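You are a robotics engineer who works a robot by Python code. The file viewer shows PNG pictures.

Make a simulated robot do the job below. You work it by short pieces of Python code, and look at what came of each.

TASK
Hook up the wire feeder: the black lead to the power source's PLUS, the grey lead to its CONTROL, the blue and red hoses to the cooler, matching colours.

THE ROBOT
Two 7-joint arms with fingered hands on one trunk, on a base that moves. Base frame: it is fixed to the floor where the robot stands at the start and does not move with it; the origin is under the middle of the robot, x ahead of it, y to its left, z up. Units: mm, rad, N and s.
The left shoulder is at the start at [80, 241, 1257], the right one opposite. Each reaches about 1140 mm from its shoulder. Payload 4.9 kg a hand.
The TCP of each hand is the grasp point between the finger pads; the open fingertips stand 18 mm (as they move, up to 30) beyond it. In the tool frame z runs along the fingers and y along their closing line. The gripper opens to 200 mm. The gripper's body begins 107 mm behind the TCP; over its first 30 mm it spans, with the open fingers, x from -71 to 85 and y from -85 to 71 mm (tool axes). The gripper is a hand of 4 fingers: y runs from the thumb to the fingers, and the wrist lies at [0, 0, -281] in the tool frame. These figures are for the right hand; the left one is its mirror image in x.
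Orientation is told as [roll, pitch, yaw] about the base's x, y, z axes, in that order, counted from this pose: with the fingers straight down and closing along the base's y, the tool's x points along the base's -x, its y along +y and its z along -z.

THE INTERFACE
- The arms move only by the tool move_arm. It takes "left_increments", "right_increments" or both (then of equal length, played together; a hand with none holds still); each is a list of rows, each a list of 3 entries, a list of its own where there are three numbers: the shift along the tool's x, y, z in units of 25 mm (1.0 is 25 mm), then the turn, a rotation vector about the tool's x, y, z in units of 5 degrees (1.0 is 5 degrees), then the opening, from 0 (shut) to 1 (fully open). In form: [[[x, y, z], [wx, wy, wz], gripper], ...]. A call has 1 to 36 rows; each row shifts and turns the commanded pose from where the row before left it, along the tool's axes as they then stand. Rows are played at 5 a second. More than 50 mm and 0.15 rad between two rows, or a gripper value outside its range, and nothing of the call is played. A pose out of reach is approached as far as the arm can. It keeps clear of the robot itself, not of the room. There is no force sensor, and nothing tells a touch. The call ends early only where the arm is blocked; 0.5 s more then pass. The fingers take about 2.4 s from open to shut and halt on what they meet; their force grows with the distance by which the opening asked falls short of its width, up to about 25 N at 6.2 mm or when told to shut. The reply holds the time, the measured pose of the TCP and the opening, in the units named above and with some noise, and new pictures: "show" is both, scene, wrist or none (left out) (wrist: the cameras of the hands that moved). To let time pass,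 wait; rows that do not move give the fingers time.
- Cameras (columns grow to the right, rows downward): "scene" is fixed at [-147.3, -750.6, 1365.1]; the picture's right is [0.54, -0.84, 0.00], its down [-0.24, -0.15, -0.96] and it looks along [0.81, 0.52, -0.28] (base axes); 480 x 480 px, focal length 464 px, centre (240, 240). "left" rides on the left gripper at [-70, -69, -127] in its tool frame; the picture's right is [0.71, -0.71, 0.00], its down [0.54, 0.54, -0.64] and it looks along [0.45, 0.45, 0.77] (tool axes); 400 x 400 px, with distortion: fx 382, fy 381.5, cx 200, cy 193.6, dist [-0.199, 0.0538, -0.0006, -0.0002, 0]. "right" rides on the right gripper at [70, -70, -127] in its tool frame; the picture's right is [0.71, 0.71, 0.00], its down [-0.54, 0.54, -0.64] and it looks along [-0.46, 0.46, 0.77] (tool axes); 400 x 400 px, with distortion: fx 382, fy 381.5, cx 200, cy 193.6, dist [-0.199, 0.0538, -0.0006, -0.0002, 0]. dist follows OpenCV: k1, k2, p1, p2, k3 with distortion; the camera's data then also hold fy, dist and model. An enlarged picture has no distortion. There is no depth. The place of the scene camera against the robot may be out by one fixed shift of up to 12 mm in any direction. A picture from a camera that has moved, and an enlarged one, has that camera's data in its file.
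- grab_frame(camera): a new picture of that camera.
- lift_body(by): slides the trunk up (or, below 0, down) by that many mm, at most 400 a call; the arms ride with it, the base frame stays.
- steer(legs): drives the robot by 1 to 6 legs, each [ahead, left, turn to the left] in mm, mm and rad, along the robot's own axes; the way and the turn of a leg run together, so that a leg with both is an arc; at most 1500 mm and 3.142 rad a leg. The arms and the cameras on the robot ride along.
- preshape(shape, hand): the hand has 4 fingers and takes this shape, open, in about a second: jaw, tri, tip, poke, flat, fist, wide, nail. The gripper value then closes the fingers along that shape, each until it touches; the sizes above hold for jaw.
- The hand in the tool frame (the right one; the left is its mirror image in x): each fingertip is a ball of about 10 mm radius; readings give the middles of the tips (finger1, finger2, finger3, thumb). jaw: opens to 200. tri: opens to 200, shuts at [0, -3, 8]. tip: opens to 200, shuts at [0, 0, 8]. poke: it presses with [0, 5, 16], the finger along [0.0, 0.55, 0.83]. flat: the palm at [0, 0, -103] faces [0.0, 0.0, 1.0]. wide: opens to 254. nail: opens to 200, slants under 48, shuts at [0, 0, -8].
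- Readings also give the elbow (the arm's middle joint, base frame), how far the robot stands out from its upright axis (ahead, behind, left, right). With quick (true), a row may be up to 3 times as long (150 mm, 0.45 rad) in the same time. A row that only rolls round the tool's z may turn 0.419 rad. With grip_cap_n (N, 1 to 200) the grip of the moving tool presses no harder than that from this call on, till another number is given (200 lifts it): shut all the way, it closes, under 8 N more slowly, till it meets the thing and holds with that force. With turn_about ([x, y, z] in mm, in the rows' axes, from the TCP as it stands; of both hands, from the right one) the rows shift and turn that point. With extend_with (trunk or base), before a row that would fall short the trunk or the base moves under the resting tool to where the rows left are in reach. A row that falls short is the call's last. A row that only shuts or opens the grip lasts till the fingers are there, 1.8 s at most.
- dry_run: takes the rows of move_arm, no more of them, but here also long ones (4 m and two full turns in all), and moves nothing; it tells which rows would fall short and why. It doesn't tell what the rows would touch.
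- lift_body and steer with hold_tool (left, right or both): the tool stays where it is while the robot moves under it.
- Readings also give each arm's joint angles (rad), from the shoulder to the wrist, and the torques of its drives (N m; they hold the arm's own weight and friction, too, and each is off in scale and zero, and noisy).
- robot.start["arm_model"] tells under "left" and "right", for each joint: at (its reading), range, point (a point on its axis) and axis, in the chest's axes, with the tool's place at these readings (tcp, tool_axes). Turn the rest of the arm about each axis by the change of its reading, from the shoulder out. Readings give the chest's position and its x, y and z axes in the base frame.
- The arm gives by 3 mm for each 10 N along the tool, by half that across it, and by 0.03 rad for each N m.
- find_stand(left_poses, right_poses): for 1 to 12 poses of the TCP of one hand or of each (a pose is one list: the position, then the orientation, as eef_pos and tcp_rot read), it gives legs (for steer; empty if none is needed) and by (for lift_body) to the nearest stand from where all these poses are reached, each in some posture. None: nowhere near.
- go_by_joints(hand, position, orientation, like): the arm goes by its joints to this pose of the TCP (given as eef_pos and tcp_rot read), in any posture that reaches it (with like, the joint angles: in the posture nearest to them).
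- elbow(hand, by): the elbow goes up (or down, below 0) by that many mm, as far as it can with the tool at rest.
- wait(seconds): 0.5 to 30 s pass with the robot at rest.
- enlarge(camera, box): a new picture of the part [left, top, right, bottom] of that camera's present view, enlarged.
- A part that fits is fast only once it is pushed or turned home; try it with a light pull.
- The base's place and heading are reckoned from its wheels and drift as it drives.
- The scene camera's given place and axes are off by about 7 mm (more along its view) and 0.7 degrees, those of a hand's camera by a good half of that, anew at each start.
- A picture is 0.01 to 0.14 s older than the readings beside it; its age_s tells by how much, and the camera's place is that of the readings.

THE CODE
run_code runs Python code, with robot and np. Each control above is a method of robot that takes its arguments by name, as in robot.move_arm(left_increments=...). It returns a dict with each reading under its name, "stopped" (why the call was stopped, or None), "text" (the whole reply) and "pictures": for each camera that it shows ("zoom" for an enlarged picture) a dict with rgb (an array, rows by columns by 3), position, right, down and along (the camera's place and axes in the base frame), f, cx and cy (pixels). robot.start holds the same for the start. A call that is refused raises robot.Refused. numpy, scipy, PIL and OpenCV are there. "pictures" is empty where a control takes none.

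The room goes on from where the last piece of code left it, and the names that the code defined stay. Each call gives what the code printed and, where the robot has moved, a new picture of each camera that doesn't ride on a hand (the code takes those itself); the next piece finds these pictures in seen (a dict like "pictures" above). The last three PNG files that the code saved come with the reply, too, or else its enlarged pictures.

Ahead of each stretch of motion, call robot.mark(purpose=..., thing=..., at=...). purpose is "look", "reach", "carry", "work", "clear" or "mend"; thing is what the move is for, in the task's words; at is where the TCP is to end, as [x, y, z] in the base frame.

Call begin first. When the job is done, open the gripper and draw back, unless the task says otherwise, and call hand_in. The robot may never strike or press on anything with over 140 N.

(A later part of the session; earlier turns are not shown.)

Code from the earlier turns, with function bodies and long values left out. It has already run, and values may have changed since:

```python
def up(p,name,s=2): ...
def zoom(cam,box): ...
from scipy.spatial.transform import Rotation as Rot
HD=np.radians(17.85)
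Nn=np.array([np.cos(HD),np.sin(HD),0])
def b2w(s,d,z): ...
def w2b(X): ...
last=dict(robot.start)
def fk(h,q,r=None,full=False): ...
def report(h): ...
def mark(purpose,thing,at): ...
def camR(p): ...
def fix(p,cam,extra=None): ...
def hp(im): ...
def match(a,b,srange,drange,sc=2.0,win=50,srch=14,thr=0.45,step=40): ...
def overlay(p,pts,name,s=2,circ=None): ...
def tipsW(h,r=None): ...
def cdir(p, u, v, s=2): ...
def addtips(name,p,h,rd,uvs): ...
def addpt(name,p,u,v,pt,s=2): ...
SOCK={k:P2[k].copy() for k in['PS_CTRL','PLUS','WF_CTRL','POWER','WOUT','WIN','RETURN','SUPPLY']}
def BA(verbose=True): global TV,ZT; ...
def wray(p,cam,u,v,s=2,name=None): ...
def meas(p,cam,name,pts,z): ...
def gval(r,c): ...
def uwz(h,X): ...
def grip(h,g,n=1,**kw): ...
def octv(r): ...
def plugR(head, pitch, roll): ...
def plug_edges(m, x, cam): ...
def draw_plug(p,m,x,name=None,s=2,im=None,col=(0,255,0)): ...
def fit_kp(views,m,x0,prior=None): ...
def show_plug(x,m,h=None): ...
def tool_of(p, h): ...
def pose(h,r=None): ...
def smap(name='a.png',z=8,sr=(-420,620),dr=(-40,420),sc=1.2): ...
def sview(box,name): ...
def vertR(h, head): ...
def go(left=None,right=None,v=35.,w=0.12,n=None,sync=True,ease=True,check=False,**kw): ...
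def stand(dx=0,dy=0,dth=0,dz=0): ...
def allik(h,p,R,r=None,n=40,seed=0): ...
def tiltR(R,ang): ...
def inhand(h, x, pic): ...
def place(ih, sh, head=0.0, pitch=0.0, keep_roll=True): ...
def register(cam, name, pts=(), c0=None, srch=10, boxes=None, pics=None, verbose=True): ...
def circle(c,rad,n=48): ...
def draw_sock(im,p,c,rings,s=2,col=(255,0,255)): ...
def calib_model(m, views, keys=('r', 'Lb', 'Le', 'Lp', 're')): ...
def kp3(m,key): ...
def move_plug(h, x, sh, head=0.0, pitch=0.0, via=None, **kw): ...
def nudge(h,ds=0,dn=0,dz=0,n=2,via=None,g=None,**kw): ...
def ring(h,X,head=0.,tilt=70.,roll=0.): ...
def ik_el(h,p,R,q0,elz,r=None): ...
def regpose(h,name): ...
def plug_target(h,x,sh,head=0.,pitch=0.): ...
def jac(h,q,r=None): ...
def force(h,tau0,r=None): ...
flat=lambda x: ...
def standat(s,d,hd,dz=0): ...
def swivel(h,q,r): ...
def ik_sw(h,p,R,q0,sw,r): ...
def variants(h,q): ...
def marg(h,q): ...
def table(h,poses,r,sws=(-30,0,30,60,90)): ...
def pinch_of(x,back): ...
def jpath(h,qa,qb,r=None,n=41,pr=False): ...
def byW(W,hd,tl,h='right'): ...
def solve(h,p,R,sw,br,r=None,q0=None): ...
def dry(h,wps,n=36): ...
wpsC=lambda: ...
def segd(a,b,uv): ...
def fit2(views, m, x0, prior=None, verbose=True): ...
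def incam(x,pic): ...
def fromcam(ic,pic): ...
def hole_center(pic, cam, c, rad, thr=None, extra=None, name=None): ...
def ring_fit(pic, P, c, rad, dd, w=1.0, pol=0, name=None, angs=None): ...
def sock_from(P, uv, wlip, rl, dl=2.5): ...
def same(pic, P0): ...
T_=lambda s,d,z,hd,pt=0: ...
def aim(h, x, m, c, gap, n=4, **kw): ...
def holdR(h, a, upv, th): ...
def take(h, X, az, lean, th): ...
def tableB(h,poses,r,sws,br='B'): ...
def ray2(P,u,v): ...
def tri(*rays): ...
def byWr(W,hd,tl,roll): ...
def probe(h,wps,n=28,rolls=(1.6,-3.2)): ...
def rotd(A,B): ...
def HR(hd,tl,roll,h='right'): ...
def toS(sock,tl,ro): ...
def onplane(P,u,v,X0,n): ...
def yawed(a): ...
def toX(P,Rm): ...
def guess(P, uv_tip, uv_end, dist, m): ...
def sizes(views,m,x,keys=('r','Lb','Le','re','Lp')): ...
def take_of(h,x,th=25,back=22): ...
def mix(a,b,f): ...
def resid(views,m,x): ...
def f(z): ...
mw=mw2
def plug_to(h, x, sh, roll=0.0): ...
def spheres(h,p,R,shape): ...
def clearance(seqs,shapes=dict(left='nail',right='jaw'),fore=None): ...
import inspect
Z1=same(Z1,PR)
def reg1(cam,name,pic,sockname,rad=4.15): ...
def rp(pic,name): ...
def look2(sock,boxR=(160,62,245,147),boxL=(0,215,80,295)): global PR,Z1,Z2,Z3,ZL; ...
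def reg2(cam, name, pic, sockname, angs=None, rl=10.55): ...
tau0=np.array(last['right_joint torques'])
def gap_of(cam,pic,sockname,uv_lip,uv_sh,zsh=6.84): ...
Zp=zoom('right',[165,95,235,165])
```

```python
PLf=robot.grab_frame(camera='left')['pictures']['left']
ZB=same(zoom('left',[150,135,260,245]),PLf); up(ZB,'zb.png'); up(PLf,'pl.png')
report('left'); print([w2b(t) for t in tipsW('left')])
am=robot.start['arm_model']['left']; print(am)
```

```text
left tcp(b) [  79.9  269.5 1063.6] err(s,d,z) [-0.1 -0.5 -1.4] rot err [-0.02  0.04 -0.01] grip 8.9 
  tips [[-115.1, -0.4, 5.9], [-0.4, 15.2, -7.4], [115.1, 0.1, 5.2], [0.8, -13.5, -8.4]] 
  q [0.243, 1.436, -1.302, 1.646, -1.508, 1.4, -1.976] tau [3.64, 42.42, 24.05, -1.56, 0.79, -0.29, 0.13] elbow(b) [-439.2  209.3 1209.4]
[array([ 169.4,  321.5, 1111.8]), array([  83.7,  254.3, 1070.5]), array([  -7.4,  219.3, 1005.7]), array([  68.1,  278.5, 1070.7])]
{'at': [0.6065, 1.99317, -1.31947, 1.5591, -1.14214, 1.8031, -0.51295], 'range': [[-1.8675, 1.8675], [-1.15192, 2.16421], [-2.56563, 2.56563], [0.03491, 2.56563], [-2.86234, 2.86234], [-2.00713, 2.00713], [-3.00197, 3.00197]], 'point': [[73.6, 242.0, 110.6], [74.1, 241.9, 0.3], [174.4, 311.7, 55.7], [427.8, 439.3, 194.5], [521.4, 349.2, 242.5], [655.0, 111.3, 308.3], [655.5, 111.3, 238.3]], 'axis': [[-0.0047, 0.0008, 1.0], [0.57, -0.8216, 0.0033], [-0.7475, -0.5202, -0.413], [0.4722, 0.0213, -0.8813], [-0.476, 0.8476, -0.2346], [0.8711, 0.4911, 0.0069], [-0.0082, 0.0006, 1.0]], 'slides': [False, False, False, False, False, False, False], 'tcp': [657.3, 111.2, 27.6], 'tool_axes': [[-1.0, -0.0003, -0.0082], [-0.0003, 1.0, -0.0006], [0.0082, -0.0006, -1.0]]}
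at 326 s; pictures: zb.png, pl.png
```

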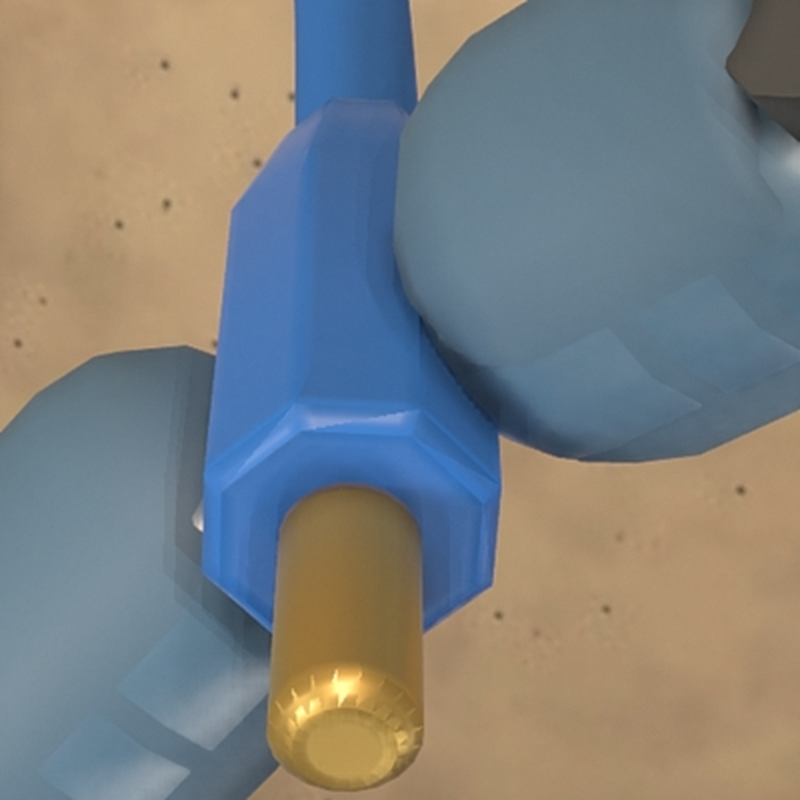

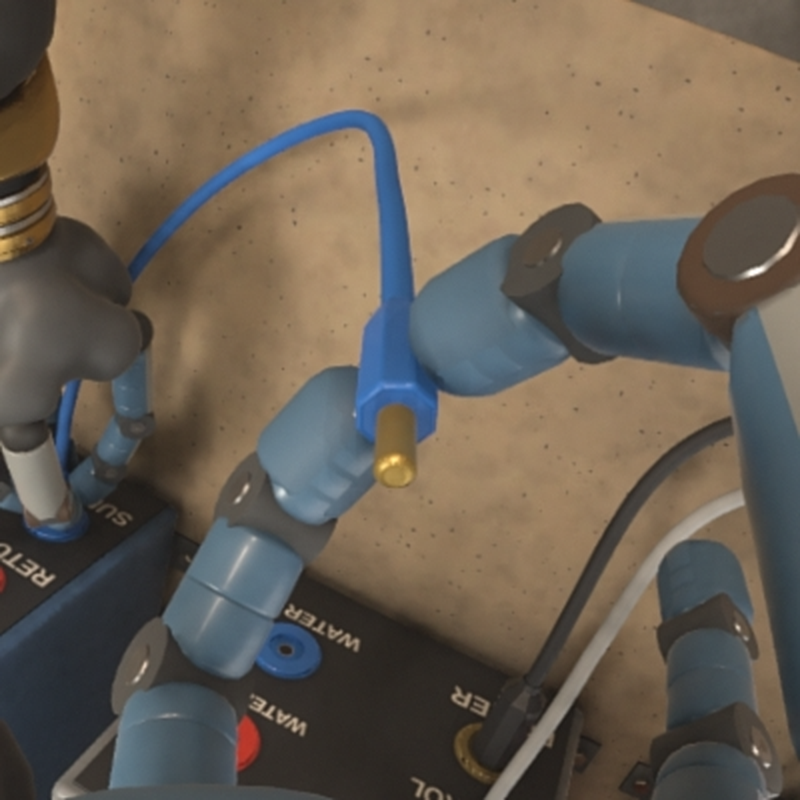

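```python
AB=rp(ZB,'ls2')
KB=dict(s0=(290,405),s7=(425,410),s1=(207,470),s2=(203,565),s6=(500,480),s5=(493,585),b1=(232,210),e0=(330,100),e7=(393,101),tc=(345,745))
d=camR(AB)@cdir(AB,350,500); f=-d+camR(AB)[:,1]*0.5; f/=np.linalg.norm(f); u=-camR(AB)[:,1]; u=u-(u@f)*f; u/=np.linalg.norm(u)
x0=toX(AB['position']+d*135,np.c_[f,np.cross(f,u),u])
xB=fitG([(AB,KB)],mw,x0); show_plug(xB,mw,'left'); draw_plug(AB,mw,xB,'zb.png')
p,R=pose('left'); print('nose in tool',R.T@plugR(*xB[3:6])[:,0])
```

```text
rms 2.83 sd [0.3 0.1 0.6] [0.5 0.2 0.1] res [5, -1, -5, -1, -1, 2, 0, 6, 1, 6, -2, 0, 0, 0, 0, -2, 0, 1, 1, -3]
shoulder(b) [  74.7  267.1 1083.8] tip(b) [  68.4  265.2 1099.2] head/pitch/roll [ 72.6  67.  -59.6]
  angle to tool z 173.1 tips in plug axes (nose,right,up): [array([-15.8,  82.3,  75.5]), array([-14.1,   6.8, -13.3]), array([-35.6, -89.3, -76.7]), array([-10.9, -13.1,   7.1])]
nose in tool [-0.1 -0.1 -1. ]
at 326 s; pictures: zb.png
```

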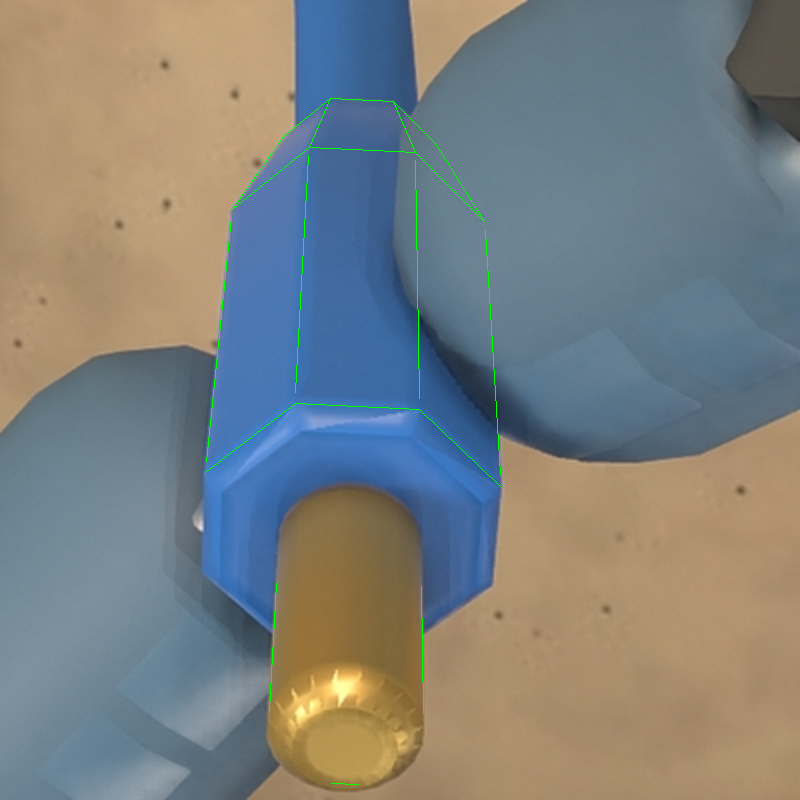

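```python
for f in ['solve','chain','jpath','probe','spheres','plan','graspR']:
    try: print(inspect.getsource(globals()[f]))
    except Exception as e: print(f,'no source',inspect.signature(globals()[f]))
XB=b2w(150,180,915)
for az in (45,70,90):
    pt,Rt=take('left',XB,az,0,21)
    for roll in (0,-20,20):
        pI,RI=ring('left',SOCK['WIN']-Nn*65,0,71,roll); pH,RH=ring('left',SOCK['WIN']-Nn*22,0,71,roll)
        r=dry('left',[(pt,Rt),(pI,RI),(pH,RH)],n=36); print(az,roll,r['text'][:400].replace('\n',' | '))
```

```text
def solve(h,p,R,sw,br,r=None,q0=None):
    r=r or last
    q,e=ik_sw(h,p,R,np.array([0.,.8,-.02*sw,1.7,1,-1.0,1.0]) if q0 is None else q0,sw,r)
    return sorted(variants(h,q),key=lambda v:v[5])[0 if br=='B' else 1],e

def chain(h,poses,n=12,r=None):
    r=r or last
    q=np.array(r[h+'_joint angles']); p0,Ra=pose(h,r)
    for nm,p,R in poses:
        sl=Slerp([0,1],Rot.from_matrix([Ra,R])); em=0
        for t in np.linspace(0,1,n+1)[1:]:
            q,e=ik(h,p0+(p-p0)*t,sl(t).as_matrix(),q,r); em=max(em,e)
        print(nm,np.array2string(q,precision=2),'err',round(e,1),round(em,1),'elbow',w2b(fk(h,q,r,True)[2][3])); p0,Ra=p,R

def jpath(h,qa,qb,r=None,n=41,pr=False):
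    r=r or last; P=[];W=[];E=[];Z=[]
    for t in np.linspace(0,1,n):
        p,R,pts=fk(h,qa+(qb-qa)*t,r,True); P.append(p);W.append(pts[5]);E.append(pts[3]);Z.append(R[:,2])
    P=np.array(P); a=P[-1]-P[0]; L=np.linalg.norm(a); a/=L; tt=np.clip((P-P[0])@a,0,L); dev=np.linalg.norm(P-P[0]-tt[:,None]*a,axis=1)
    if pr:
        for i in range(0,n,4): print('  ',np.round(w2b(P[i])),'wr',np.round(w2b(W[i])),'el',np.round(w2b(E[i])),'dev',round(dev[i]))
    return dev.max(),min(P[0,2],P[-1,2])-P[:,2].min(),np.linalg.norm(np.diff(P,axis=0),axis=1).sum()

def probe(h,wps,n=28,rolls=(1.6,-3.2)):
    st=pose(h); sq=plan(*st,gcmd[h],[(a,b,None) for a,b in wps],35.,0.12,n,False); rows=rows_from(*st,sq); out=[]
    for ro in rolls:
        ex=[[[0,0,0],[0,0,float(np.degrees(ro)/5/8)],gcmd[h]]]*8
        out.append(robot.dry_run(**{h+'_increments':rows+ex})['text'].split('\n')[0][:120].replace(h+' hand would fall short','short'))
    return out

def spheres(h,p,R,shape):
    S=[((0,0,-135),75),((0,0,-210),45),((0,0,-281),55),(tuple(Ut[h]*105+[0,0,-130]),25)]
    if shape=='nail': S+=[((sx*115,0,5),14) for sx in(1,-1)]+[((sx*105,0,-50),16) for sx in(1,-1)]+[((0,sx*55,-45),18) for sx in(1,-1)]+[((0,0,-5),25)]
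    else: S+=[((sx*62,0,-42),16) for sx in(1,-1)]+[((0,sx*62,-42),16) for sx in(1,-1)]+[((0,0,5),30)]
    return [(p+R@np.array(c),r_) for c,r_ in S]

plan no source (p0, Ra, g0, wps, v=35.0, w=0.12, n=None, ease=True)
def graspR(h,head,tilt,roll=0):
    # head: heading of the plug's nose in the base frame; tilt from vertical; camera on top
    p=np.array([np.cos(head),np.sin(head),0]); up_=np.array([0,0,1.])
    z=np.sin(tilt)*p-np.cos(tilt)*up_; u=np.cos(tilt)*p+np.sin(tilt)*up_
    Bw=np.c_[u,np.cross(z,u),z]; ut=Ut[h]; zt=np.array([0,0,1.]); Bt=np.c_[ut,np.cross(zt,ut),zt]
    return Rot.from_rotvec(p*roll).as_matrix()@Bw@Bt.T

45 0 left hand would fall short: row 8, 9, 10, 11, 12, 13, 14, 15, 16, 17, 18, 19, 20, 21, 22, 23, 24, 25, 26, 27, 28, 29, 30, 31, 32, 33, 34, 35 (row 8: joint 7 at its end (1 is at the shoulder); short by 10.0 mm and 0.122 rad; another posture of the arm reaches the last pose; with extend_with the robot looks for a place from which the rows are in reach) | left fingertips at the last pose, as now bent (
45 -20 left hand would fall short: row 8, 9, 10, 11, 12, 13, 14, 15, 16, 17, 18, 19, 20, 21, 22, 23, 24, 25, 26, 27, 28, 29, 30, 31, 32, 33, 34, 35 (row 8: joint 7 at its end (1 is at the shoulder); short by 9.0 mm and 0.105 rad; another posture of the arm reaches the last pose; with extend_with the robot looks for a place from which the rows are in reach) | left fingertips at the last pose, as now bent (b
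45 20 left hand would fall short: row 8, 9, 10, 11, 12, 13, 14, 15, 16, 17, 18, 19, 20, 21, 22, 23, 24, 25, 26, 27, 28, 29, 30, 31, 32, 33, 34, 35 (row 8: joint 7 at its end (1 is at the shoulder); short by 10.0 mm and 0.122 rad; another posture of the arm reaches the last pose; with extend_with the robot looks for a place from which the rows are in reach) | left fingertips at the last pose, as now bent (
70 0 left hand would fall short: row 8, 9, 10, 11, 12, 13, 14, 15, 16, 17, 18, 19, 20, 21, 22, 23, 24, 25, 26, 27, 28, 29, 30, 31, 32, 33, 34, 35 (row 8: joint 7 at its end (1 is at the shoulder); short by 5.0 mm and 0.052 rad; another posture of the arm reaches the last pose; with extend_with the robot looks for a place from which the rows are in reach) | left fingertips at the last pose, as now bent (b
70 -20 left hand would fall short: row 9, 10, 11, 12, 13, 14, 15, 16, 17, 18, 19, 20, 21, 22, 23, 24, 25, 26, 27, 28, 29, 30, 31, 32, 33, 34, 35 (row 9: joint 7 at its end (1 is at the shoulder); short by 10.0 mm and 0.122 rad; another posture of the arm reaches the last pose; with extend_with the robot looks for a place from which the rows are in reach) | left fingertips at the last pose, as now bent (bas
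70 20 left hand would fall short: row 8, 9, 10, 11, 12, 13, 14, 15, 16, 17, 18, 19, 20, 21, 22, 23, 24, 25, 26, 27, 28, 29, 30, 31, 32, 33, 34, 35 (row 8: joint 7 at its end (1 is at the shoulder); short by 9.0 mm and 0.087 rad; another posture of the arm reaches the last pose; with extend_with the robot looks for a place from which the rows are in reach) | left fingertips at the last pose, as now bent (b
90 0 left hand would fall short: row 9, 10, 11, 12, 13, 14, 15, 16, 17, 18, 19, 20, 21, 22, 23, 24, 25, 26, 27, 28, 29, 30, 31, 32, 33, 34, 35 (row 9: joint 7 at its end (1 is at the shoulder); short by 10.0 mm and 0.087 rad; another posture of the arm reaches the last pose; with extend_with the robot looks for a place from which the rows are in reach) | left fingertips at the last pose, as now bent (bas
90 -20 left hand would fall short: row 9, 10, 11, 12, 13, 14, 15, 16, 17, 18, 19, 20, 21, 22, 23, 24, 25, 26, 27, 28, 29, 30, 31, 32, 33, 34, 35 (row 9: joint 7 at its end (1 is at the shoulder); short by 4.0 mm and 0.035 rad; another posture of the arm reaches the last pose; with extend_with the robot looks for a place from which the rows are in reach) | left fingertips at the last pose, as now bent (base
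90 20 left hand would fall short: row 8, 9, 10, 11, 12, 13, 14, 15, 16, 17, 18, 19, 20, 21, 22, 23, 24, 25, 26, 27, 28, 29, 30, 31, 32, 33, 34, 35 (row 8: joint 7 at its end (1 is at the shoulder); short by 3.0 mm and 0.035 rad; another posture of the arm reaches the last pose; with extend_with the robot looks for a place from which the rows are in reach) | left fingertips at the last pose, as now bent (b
at 330 s; pictures: scene
```

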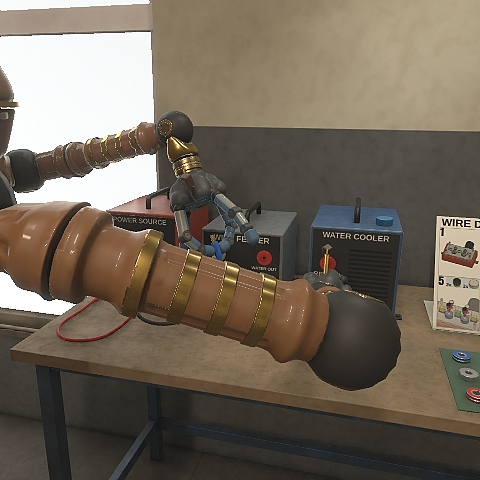

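```python
print('swivel now',swivel('left',np.array(last['left_joint angles']),last))
np.set_printoptions(precision=2,suppress=True)
def tab(h,p,R,sws=(60,90,120),brs='AB',nm=''):
    for sw in sws:
        for br in brs:
            q,e=solve(h,p,R,sw,br); print(nm,sw,br,q,'err',round(e,1),'elbow',np.round(w2b(fk(h,q,last,True)[2][3])))
for az in (45,90):
    pt,Rt=take('left',XB,az,0,21); tab('left',pt,Rt,nm=f'take{az}')
for roll in (0,-25):
    pH,RH=ring('left',SOCK['WIN']-Nn*22,0,71,roll); tab('left',pH,RH,nm=f'ins{roll}')
np.set_printoptions(precision=1,suppress=True)
```

```text
swivel now 73.62692455249588
take45 60 A [-0.1   1.26 -1.13  0.96 -1.75  1.56  1.28] err 0.0 elbow [-302.  269. 1140.]
take45 60 B [-0.1   1.26 -1.13  0.96  1.39 -1.56 -1.86] err 0.0 elbow [-302.  269. 1140.]
take45 90 A [-0.05  1.49 -1.61  0.96 -1.29  1.31  1.27] err 0.0 elbow [-312.  248. 1220.]
take45 90 B [-0.05  1.49 -1.61  0.96  1.85 -1.31 -1.88] err 0.0 elbow [-312.  248. 1220.]
take45 120 A [-0.12  1.71 -2.08  0.96 -0.78  1.1   1.13] err 0.0 elbow [-292.  259. 1300.]
take45 120 B [-0.12  1.71 -2.08  0.96  2.36 -1.1  -2.01] err 0.0 elbow [-292.  259. 1300.]
take90 60 A [ 0.02  1.19 -1.19  1.32 -2.01  1.45  2.26] err 0.0 elbow [-353.  258. 1105.]
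take90 60 B [ 0.02  1.19 -1.19  1.32  1.13 -1.45 -0.88] err 0.0 elbow [-353.  258. 1105.]
take90 90 A [ 0.07  1.49 -1.63  1.32 -1.63  1.13  2.34] err 0.0 elbow [-364.  227. 1219.]
take90 90 B [ 0.07  1.49 -1.63  1.32  1.51 -1.13 -0.8 ] err 0.0 elbow [-364.  227. 1219.]
take90 120 A [-0.01  1.79 -2.06  1.32 -1.18  0.8   2.28] err 0.0 elbow [-336.  243. 1334.]
take90 120 B [-0.01  1.79 -2.06  1.32  1.96 -0.8  -0.87] err 0.0 elbow [-336.  243. 1334.]
ins0 60 A [-0.22  1.01 -1.29  1.09  2.85  1.54  0.81] err 0.0 elbow [-281.  338. 1029.]
ins0 60 B [-0.22  1.01 -1.29  1.09 -0.29 -1.54 -2.33] err 0.0 elbow [-281.  338. 1029.]
ins0 90 A [-0.2   1.27 -1.75  1.09 -2.99  1.56  1.09] err 0.0 elbow [-265.  300. 1117.]
ins0 90 B [-0.2   1.27 -1.75  1.09  0.15 -1.56 -2.05] err 0.0 elbow [-265.  300. 1117.]
ins0 120 A [-0.31  1.51 -2.19  1.09 -2.57  1.46  1.35] err 0.0 elbow [-224.  307. 1205.]
ins0 120 B [-0.31  1.51 -2.19  1.09  0.57 -1.46 -1.79] err 0.0 elbow [-224.  307. 1205.]
ins-25 60 A [-0.1   0.97 -1.35  1.23  2.81  1.44  1.22] err 0.0 elbow [-322.  324. 1012.]
ins-25 60 B [-0.1   0.97 -1.35  1.23 -0.34 -1.44 -1.92] err 0.0 elbow [-322.  324. 1012.]
ins-25 90 A [-0.1   1.26 -1.79  1.23 -3.09  1.48  1.53] err 0.0 elbow [-303.  279. 1112.]
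ins-25 90 B [-0.1   1.26 -1.79  1.23  0.05 -1.48 -1.61] err 0.0 elbow [-303.  279. 1112.]
ins-25 120 A [-0.22  1.52 -2.2   1.23 -2.71  1.41  1.84] err 0.0 elbow [-254.  283. 1212.]
ins-25 120 B [-0.22  1.52 -2.2   1.23  0.44 -1.41 -1.31] err 0.0 elbow [-254.  283. 1212.]
at 330 s; pictures: none, as the robot has not moved
```

```python
def rollz(R,a): return R@Rot.from_rotvec([0,0,a]).as_matrix()
def longway(p0,R0,p1,R1,sign=1,k=3):
    # way points from R0 to R1 with the roll about the tool's z taken in the given sense
    z0,z1=R0[:,2],R1[:,2]; ax=np.cross(z0,z1); an=np.arctan2(np.linalg.norm(ax),z0@z1); ax=ax/max(np.linalg.norm(ax),1e-9)
    Rs=Rot.from_rotvec(ax*an).as_matrix()@R0; D=Rs.T@R1; a=np.arctan2(D[1,0],D[0,0])
    if a*sign<0: a+=sign*2*np.pi
    return [(p0+(p1-p0)*t,rollz(Rot.from_rotvec(ax*an*t).as_matrix()@R0,a*t)) for t in np.linspace(0,1,k+1)[1:]],a
p0,R0=pose('left')
for az in (60,90):
    pt,Rt=take('left',XB,az,0,21)
    for sg in (1,-1):
        W,a=longway(p0,R0,pt,Rt,sg)
        if abs(a)<2.9: continue
        for roll in (0,-20):
            pI,RI=ring('left',SOCK['WIN']-Nn*65,0,71,roll); pH,RH=ring('left',SOCK['WIN']-Nn*12,0,71,roll)
            r=dry('left',W+[(pI,RI),(pH,RH)],n=36); print(az,round(a,2),roll,r['text'][:700].replace('\n',' | ')); print()
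```

```text
60 -3.93 0 every row is in reach | left fingertips at the last pose, as now bent (base frame): [[883.0, -88.0, 975.0], [864.0, -168.0, 892.0], [882.0, -260.0, 820.0], [876.0, -186.0, 912.0]]

60 -3.93 -20 every row is in reach | left fingertips at the last pose, as now bent (base frame): [[876.0, -68.0, 942.0], [865.0, -171.0, 889.0], [889.0, -281.0, 853.0], [874.0, -181.0, 914.0]]

90 -4.41 0 every row is in reach | left fingertips at the last pose, as now bent (base frame): [[883.0, -88.0, 975.0], [864.0, -168.0, 892.0], [882.0, -260.0, 820.0], [876.0, -186.0, 912.0]]

90 -4.41 -20 every row is in reach | left fingertips at the last pose, as now bent (base frame): [[876.0, -68.0, 942.0], [865.0, -171.0, 888.0], [888.0, -281.0, 853.0], [874.0, -181.0, 914.0]]
at 333 s; pictures: scene
```

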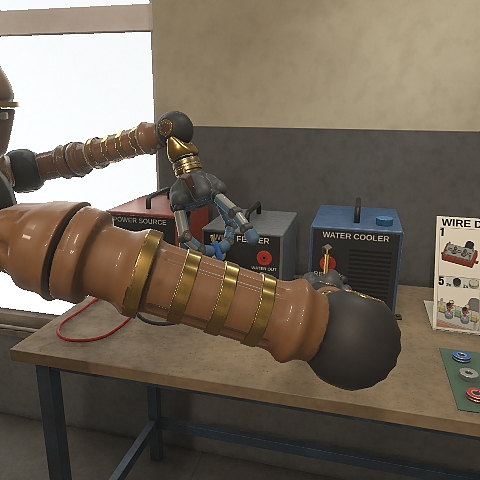

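```python
mark('work','light pull on the blue hose plug in SUPPLY',pose('right')[0])
nudge('right',0.3,-2.5,0,n=1); force('right',tau0)
Z1=zoom('right',[165,95,235,165]); up(Z1,'z1.png')
```

```text
right tcp(b) [298.9  32.4 898.6] err(s,d,z) [-1.1 -5.8 -1. ] rot err [ 0.44 -0.05  0.01] grip 10.8 
  tips [[15.2, 0.2, 6.6], [-0.6, 15.5, 7.9], [-14.7, 0.2, 8.2], [-0.6, -12.4, 6.8]] 
  q [1.112, 1.278, -1.861, 1.581, -0.042, -0.199, -2.555] tau [3.26, 39.08, 10.83, 7.74, -0.03, 0.43, -0.3] elbow(b) [ 365.3  696.9 1116. ]
t 334.1 1 rows []
hand pushes with (s,n,z) N [-1.5 -8.6  1.2] resid [-0.   0.   0.  -0.   0.2  0.   0. ]
at 334 s; pictures: scene, z1.png
```

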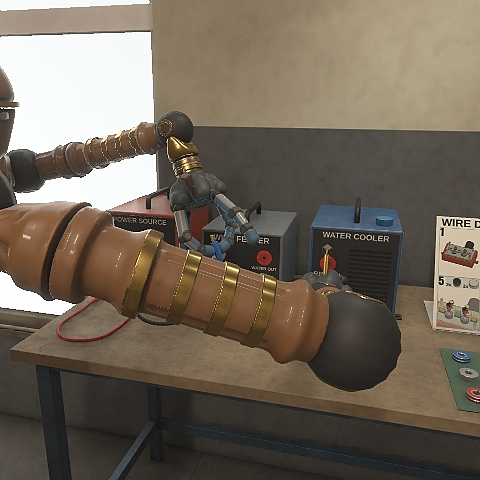

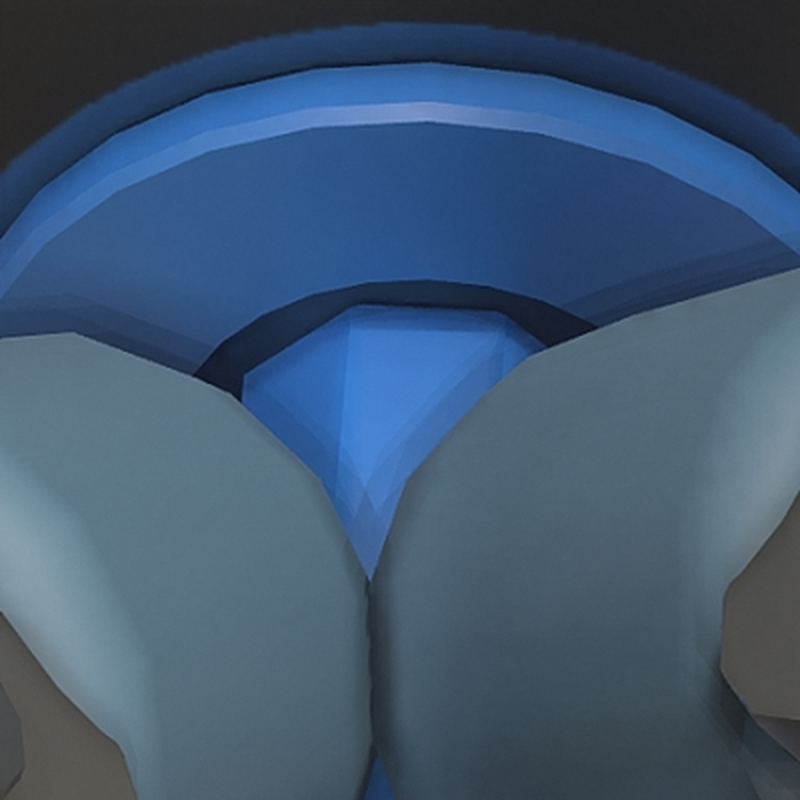

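```python
mark('work','press the blue hose plug home in SUPPLY',pose('right')[0])
nudge('right',0,5.5,0,n=1); force('right',tau0); Za=zoom('right',[165,95,235,165])
nudge('right',0,7.5,0,n=2); force('right',tau0)
Z1=zoom('right',[165,95,235,165]); up(Za,'za.png'); up(Z1,'z1.png')
```

```text
right tcp(b) [299.4  32.3 898.2] err(s,d,z) [-0.5 -0.3 -1.4] rot err [0.45 0.01 0.03] grip 10.8 
  tips [[14.6, 0.5, 6.6], [-0.6, 15.5, 7.9], [-14.7, 0.2, 8.2], [-0.6, -12.4, 6.8]] 
  q [1.105, 1.279, -1.862, 1.573, -0.042, -0.195, -2.552] tau [1.65, 41.12, 11.83, 5.41, -0.07, -0.06, -0.25] elbow(b) [ 361.2  695.5 1118.6]
t 335.2 1 rows []
hand pushes with (s,n,z) N [ 1.   0.3 -0.4] resid [-0.4  1.5 -0.4 -0.3  0.2  0.2  0.1]
right tcp(b) [299.7  31.1 898.6] err(s,d,z) [-0.2  6.  -1.1] rot err [ 0.39  0.07 -0.03] grip 11.3 
  tips [[14.3, 1.7, 7.3], [-1.4, 16.2, 8.3], [-14.7, 0.2, 8.2], [-0.3, -12.5, 7.3]] 
  q [1.096, 1.283, -1.862, 1.564, -0.04, -0.194, -2.548] tau [-2.1, 42.5, 14.31, 5.07, -0.32, -0.19, -0.24] elbow(b) [ 360.8  691.7 1117.8]
t 336.4 2 rows []
hand pushes with (s,n,z) N [ 1.4 11.5 -0.3] resid [-0.6  2.1 -0.7 -0.2  0.2  0.1  0.1]
at 337 s; pictures: scene, za.png, z1.png
```

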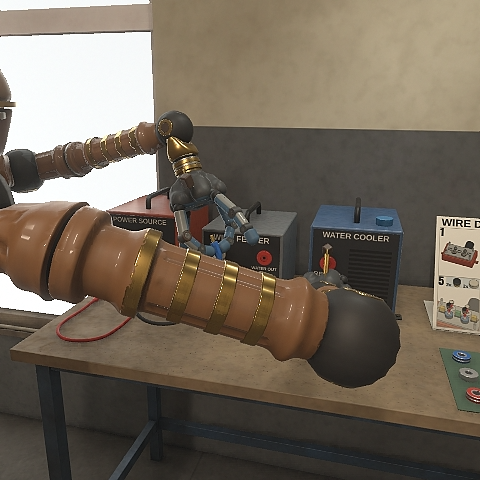

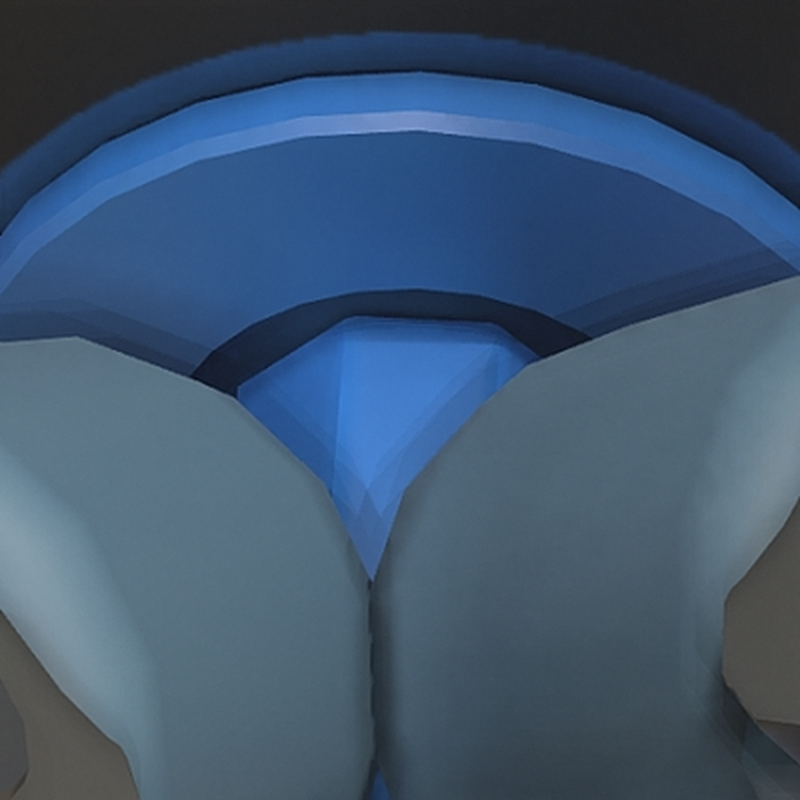

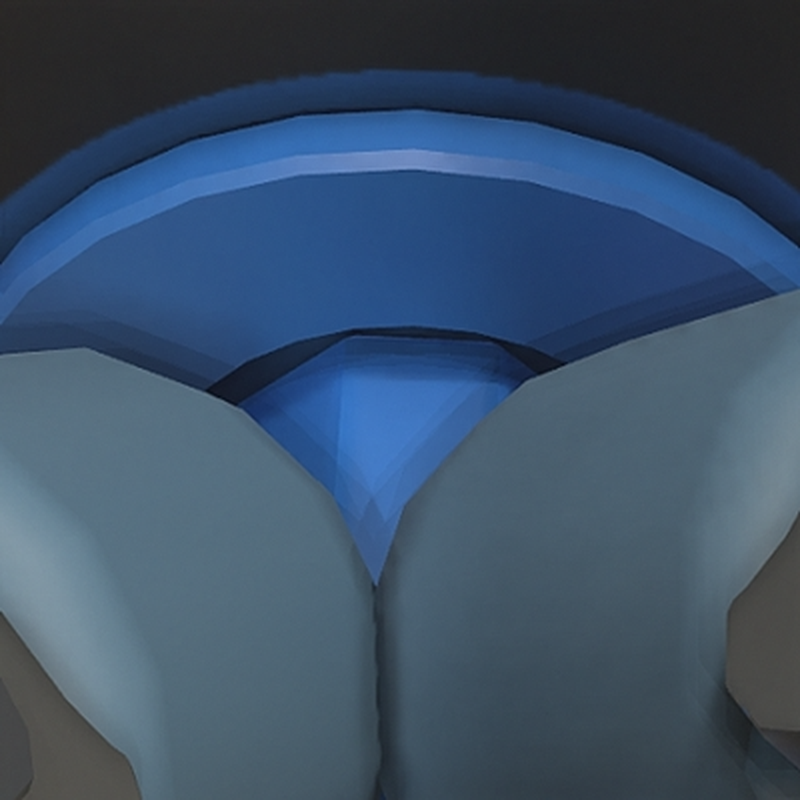

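```python
nudge('right',0,3,0,n=1); force('right',tau0); Za=zoom('right',[165,95,235,165]); up(Za,'za.png')
mark('clear','blue hose plug in SUPPLY',pose('right')[0]-Nn*4)
nudge('right',0,-9,0,n=3,g=0.27)
PR=robot.grab_frame(camera='right')['pictures']['right']; up(PR,'pr.png')
PLf=robot.grab_frame(camera='left')['pictures']['left']; up(PLf,'pl.png')
```

```text
right tcp(b) [299.5  30.8 898.6] err(s,d,z) [-0.4  8.7 -1. ] rot err [ 0.39  0.08 -0.04] grip 11.3 
  tips [[14.3, 1.7, 7.3], [-1.4, 16.2, 8.3], [-13.4, 0.8, 7.7], [-0.3, -12.5, 7.3]] 
  q [1.094, 1.283, -1.864, 1.562, -0.04, -0.194, -2.546] tau [-3.97, 42.53, 15.41, 4.23, -0.56, -0.16, -0.22] elbow(b) [ 363.2  691.9 1119.1]
t 340.4 1 rows []
hand pushes with (s,n,z) N [ 1.9 18.2 -1.2] resid [-0.5  1.9 -0.7 -0.5  0.   0.3  0.1]
right tcp(b) [298.9  32.4 897.5] err(s,d,z) [-1.   1.2 -2.1] rot err [0.38 0.08 0.04] grip 53.0 
  tips [[36.5, 0.0, 7.4], [-0.4, 36.3, 6.7], [-35.3, -0.2, 8.6], [-0.3, -35.4, 8.5]] 
  q [1.103, 1.283, -1.864, 1.573, -0.045, -0.197, -2.545] tau [0.88, 41.64, 12.41, 5.6, -0.07, 0.13, -0.28] elbow(b) [ 361.9  693.5 1118.7]
t 342.0 3 rows []
at 342 s; pictures: scene, za.png, pr.png, pl.png
```

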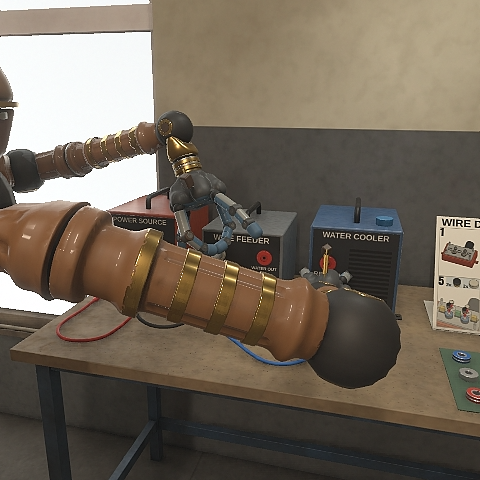

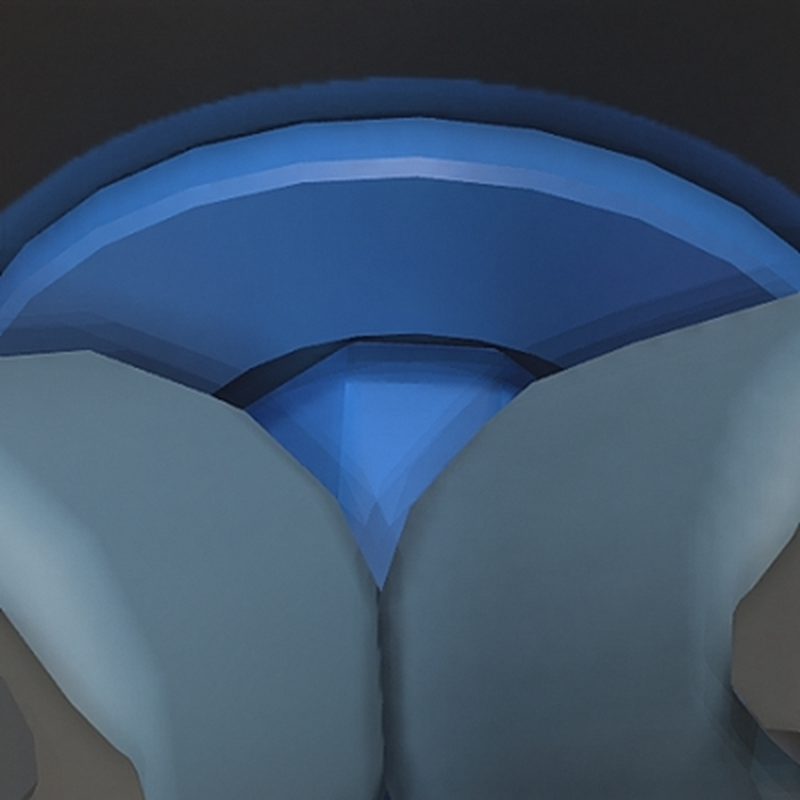

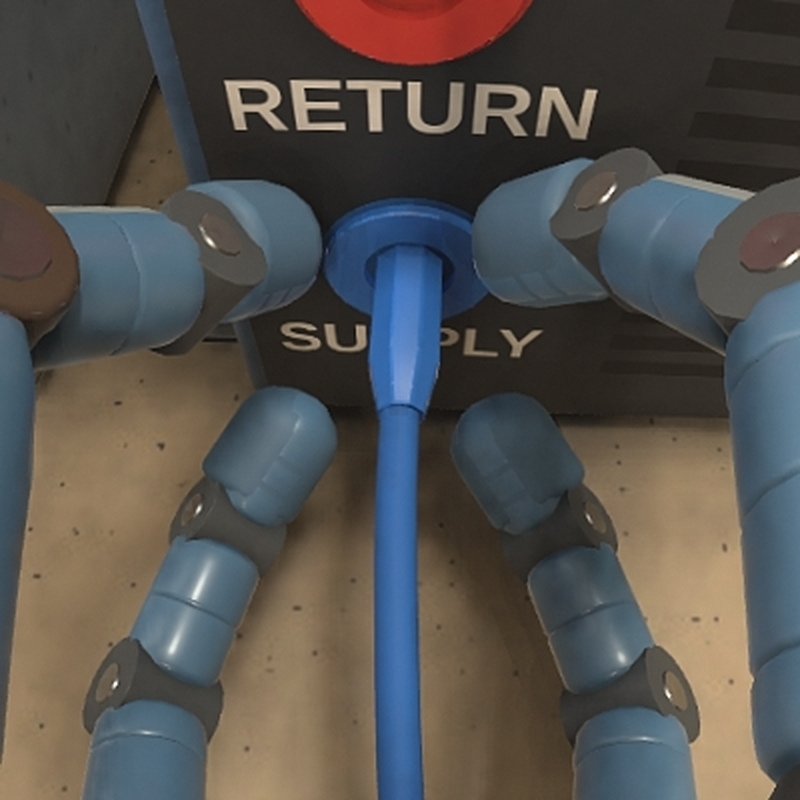

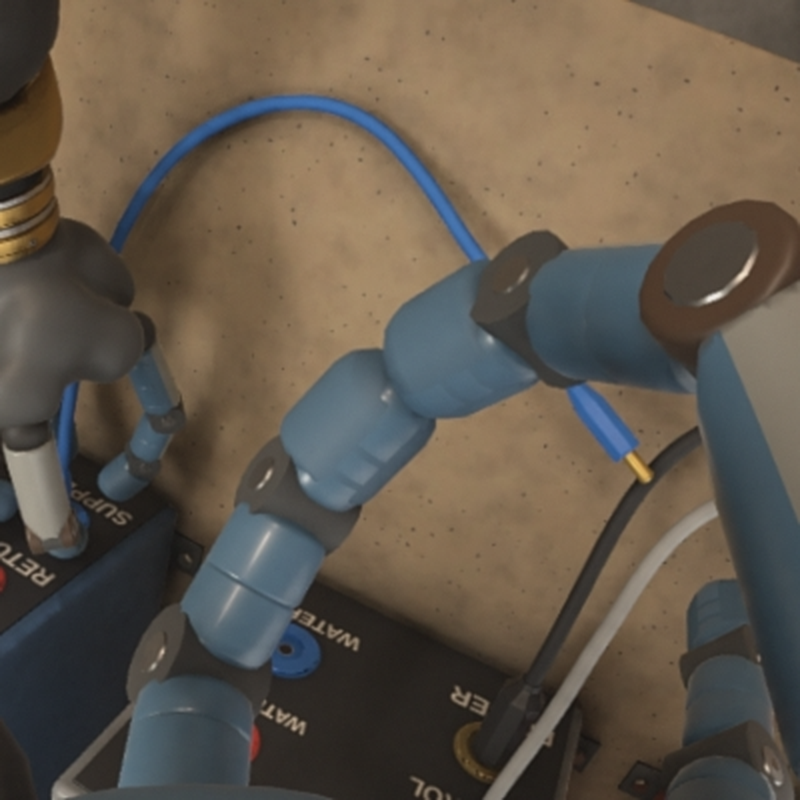

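```python
PLf=robot.grab_frame(camera='left')['pictures']['left']; up(PLf,'pl.png')
ZB=same(zoom('left',[270,175,350,255]),PLf); up(ZB,'zb.png')
ZS=zoom('scene',[110,270,330,400]); up(ZS,'zs.png')
```

```text
at 342 s; pictures: pl.png, zb.png, zs.png
```

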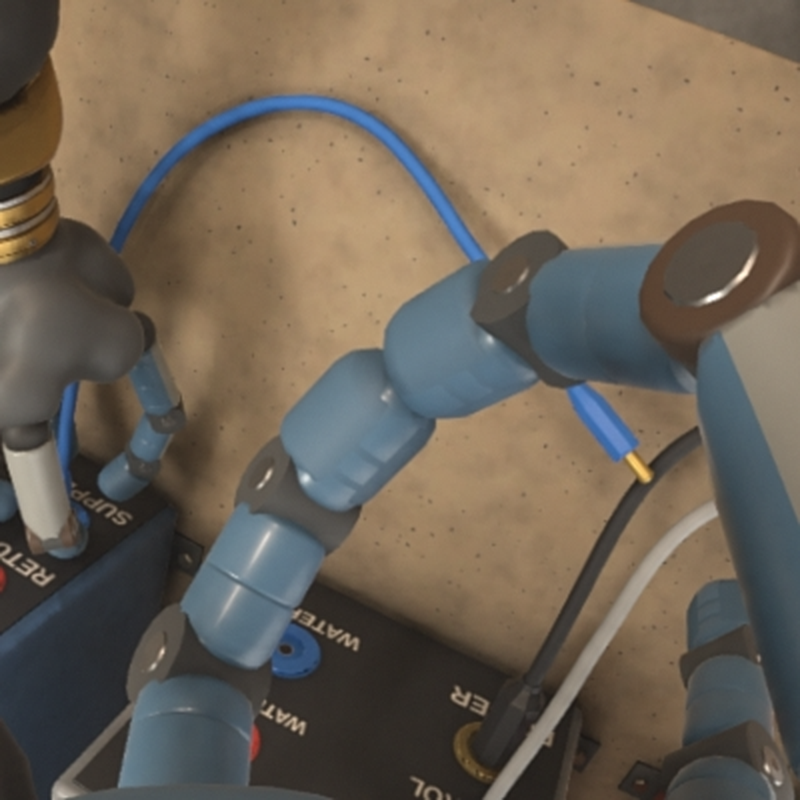

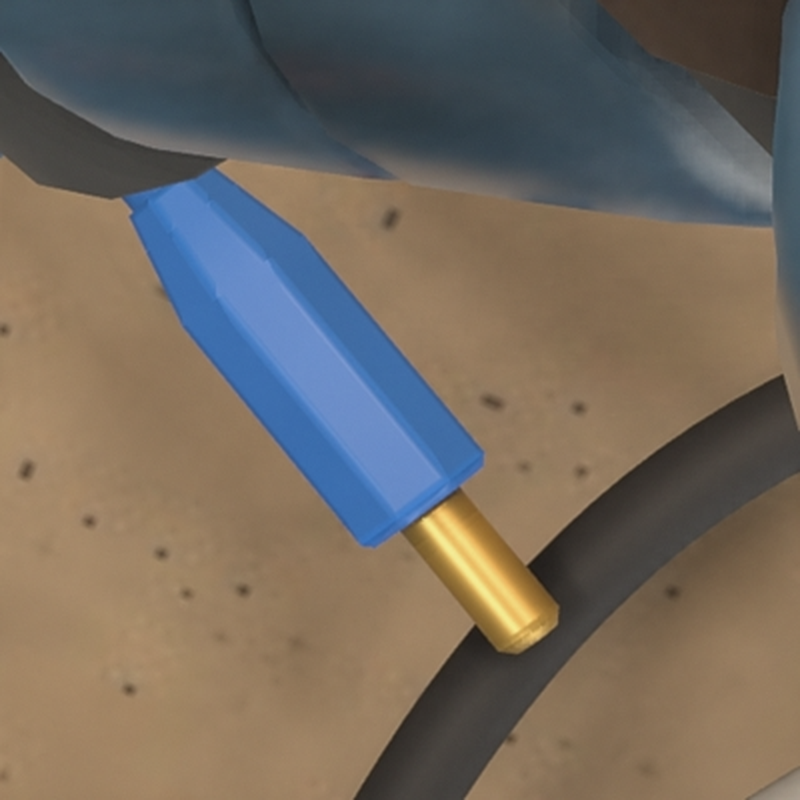

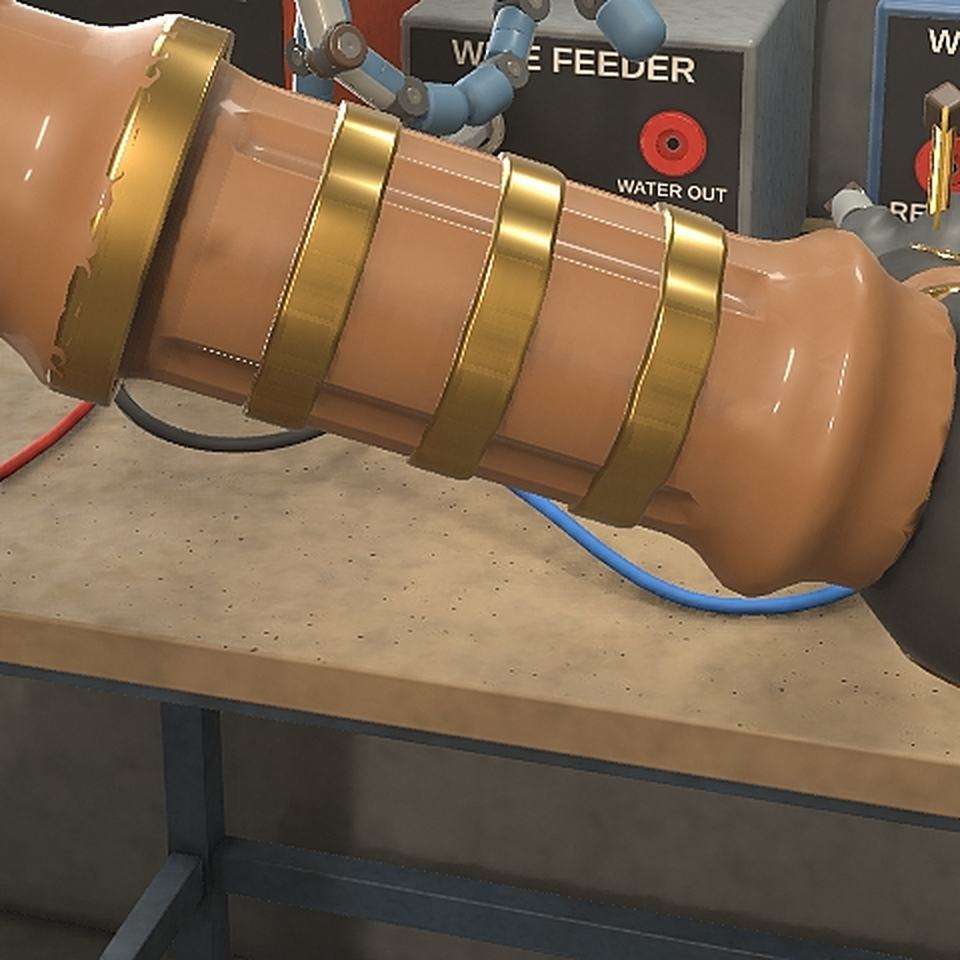

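```python
register('left','lb1')
AB=rp(ZB,'lb1')
KB=dict(s0=(397,519),s7=(449,483),s1=(364,546),s6=(485,459),b1=(184,325),b6=(307,237),b0=(218,293),b7=(270,257),e1=(131,217),tc=(532,637),pL=(452,592),pR=(510,550))
x0=guess(AB,(532,637),(165,190),300,mw)
xB=fitG([(AB,KB)],mw,x0); show_plug(xB,mw); draw_plug(AB,mw,xB,'zb.png')
ZC=same(zoom('left',[230,170,400,400]),PLf); up(ZC,'zc.png')
```

```text
lb1 407 matches; corr [ 1.  -0.5 -0.8] [-0.08  0.09  0.  ] sd [0.49, 0.49, 0.16] rms 0.35
rms 1.78 sd [0.4 0.3 1.2] [1.2 1.2 0.2] res [1, 1, 1, -2, -3, 0, 0, -4, 1, 0, -2, -3, 1, 3, -1, 1, 2, -1, 1, 1, -2, 0]
shoulder(b) [  8.9 186.2 865.3] tip(b) [ -5.9 179.3 869.7] head/pitch/roll [ 65.1  14.9 -18.5]
at 342 s; pictures: zb.png, zc.png
```

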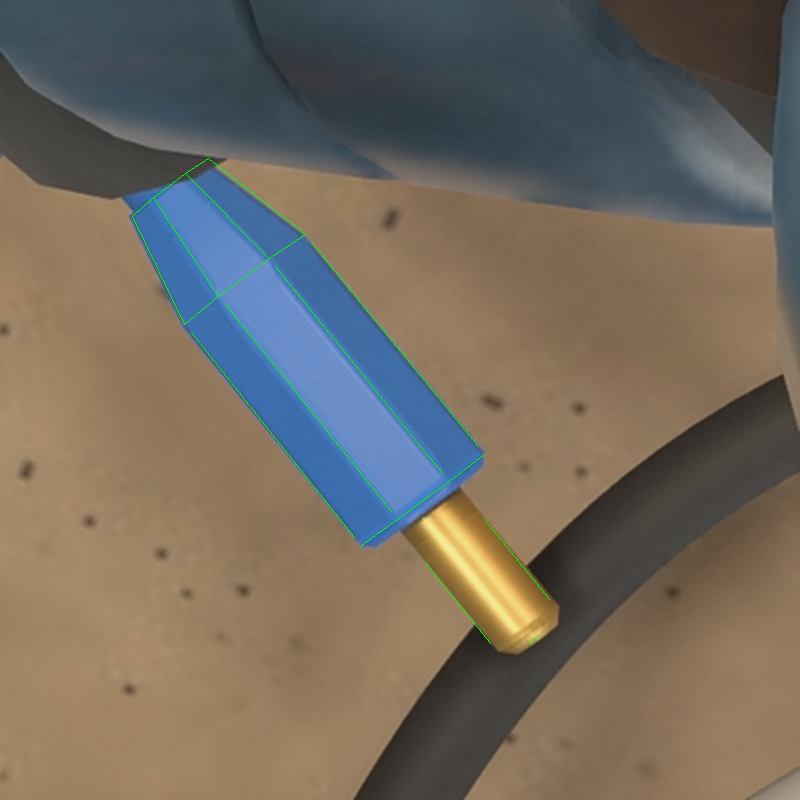

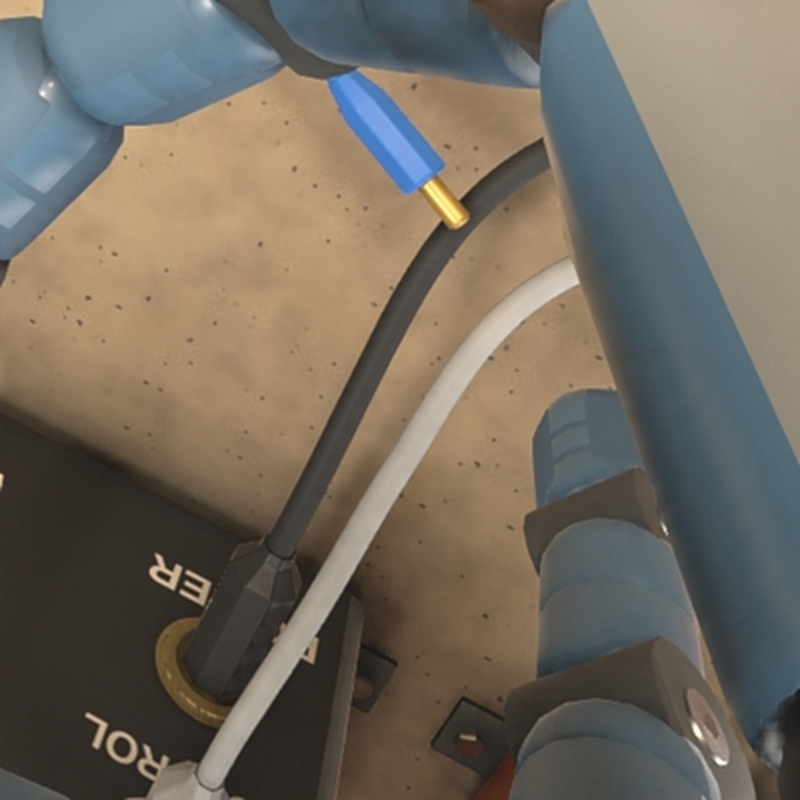

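```python
MB=plugR(*xB[3:6]); XR=xB[:3]-MB[:,0]*23; print('ring point',w2b(XR))
hd=np.degrees(xB[3]-HD)
for tilt in (57,):
    pk,Rk=ring('right',XR,hd,tilt); p0,R0=pose('right')
    W=[(p0-Nn*35+[0,0,60],R0),(pk+[0,0,60]-Rk[:,2]*10,Rk),(pk,Rk)]
    pI,RI=ring('right',SOCK['WIN']-Nn*65,0,60); pH,RH=ring('right',SOCK['WIN']-Nn*15,0,60)
    print(dry('right',W+[(pk+[0,0,45]-Rk[:,2]*20,Rk),(pI,RI),(pH,RH)])['text'][:600])
    tab('right',pk,Rk,sws=(40,60,80),brs='B',nm='take'); tab('right',pH,RH,sws=(40,60,80),brs='B',nm='ins')
print(swivel('right',np.array(last['right_joint angles']),last))
ZS=zoom('scene',[40,270,150,380]); up(ZS,'zs.png')
```

```text
ring point [ 29.  195.5 859.4]
every row is in reach
right fingertips at the last pose, as now bent (base frame): [[903.0, -194.0, 919.0], [877.0, -201.0, 875.0], [863.0, -153.0, 875.0], [887.0, -145.0, 918.0]]
take 40 B [ 1.1  0.7 -1.2  1.7  1.5 -1.4  1.3] err 0.0 elbow [230. 701. 919.]
take 60 B [ 1.1  0.9 -1.5  1.7  1.8 -1.1  1.3] err 0.0 elbow [302. 708. 992.]
take 80 B [ 1.1  1.2 -1.8  1.7  2.1 -0.9  1.2] err 0.0 elbow [ 351.  695. 1081.]
ins 40 B [ 0.9  0.7 -1.2  1.8  0.4 -0.9  2.7] err 0.0 elbow [209. 654. 920.]
ins 60 B [ 0.9  0.9 -1.5  1.8  0.4 -0.8  3. ] err 0.0 elbow [284. 647. 996.]
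ins 80 B [ 0.9  1.2 -1.7  1.8  0.3 -0.7 -2.9] err 0.0 elbow [ 330.  625. 1090.]
90.52515920529036
at 342 s; pictures: scene, zs.png
```

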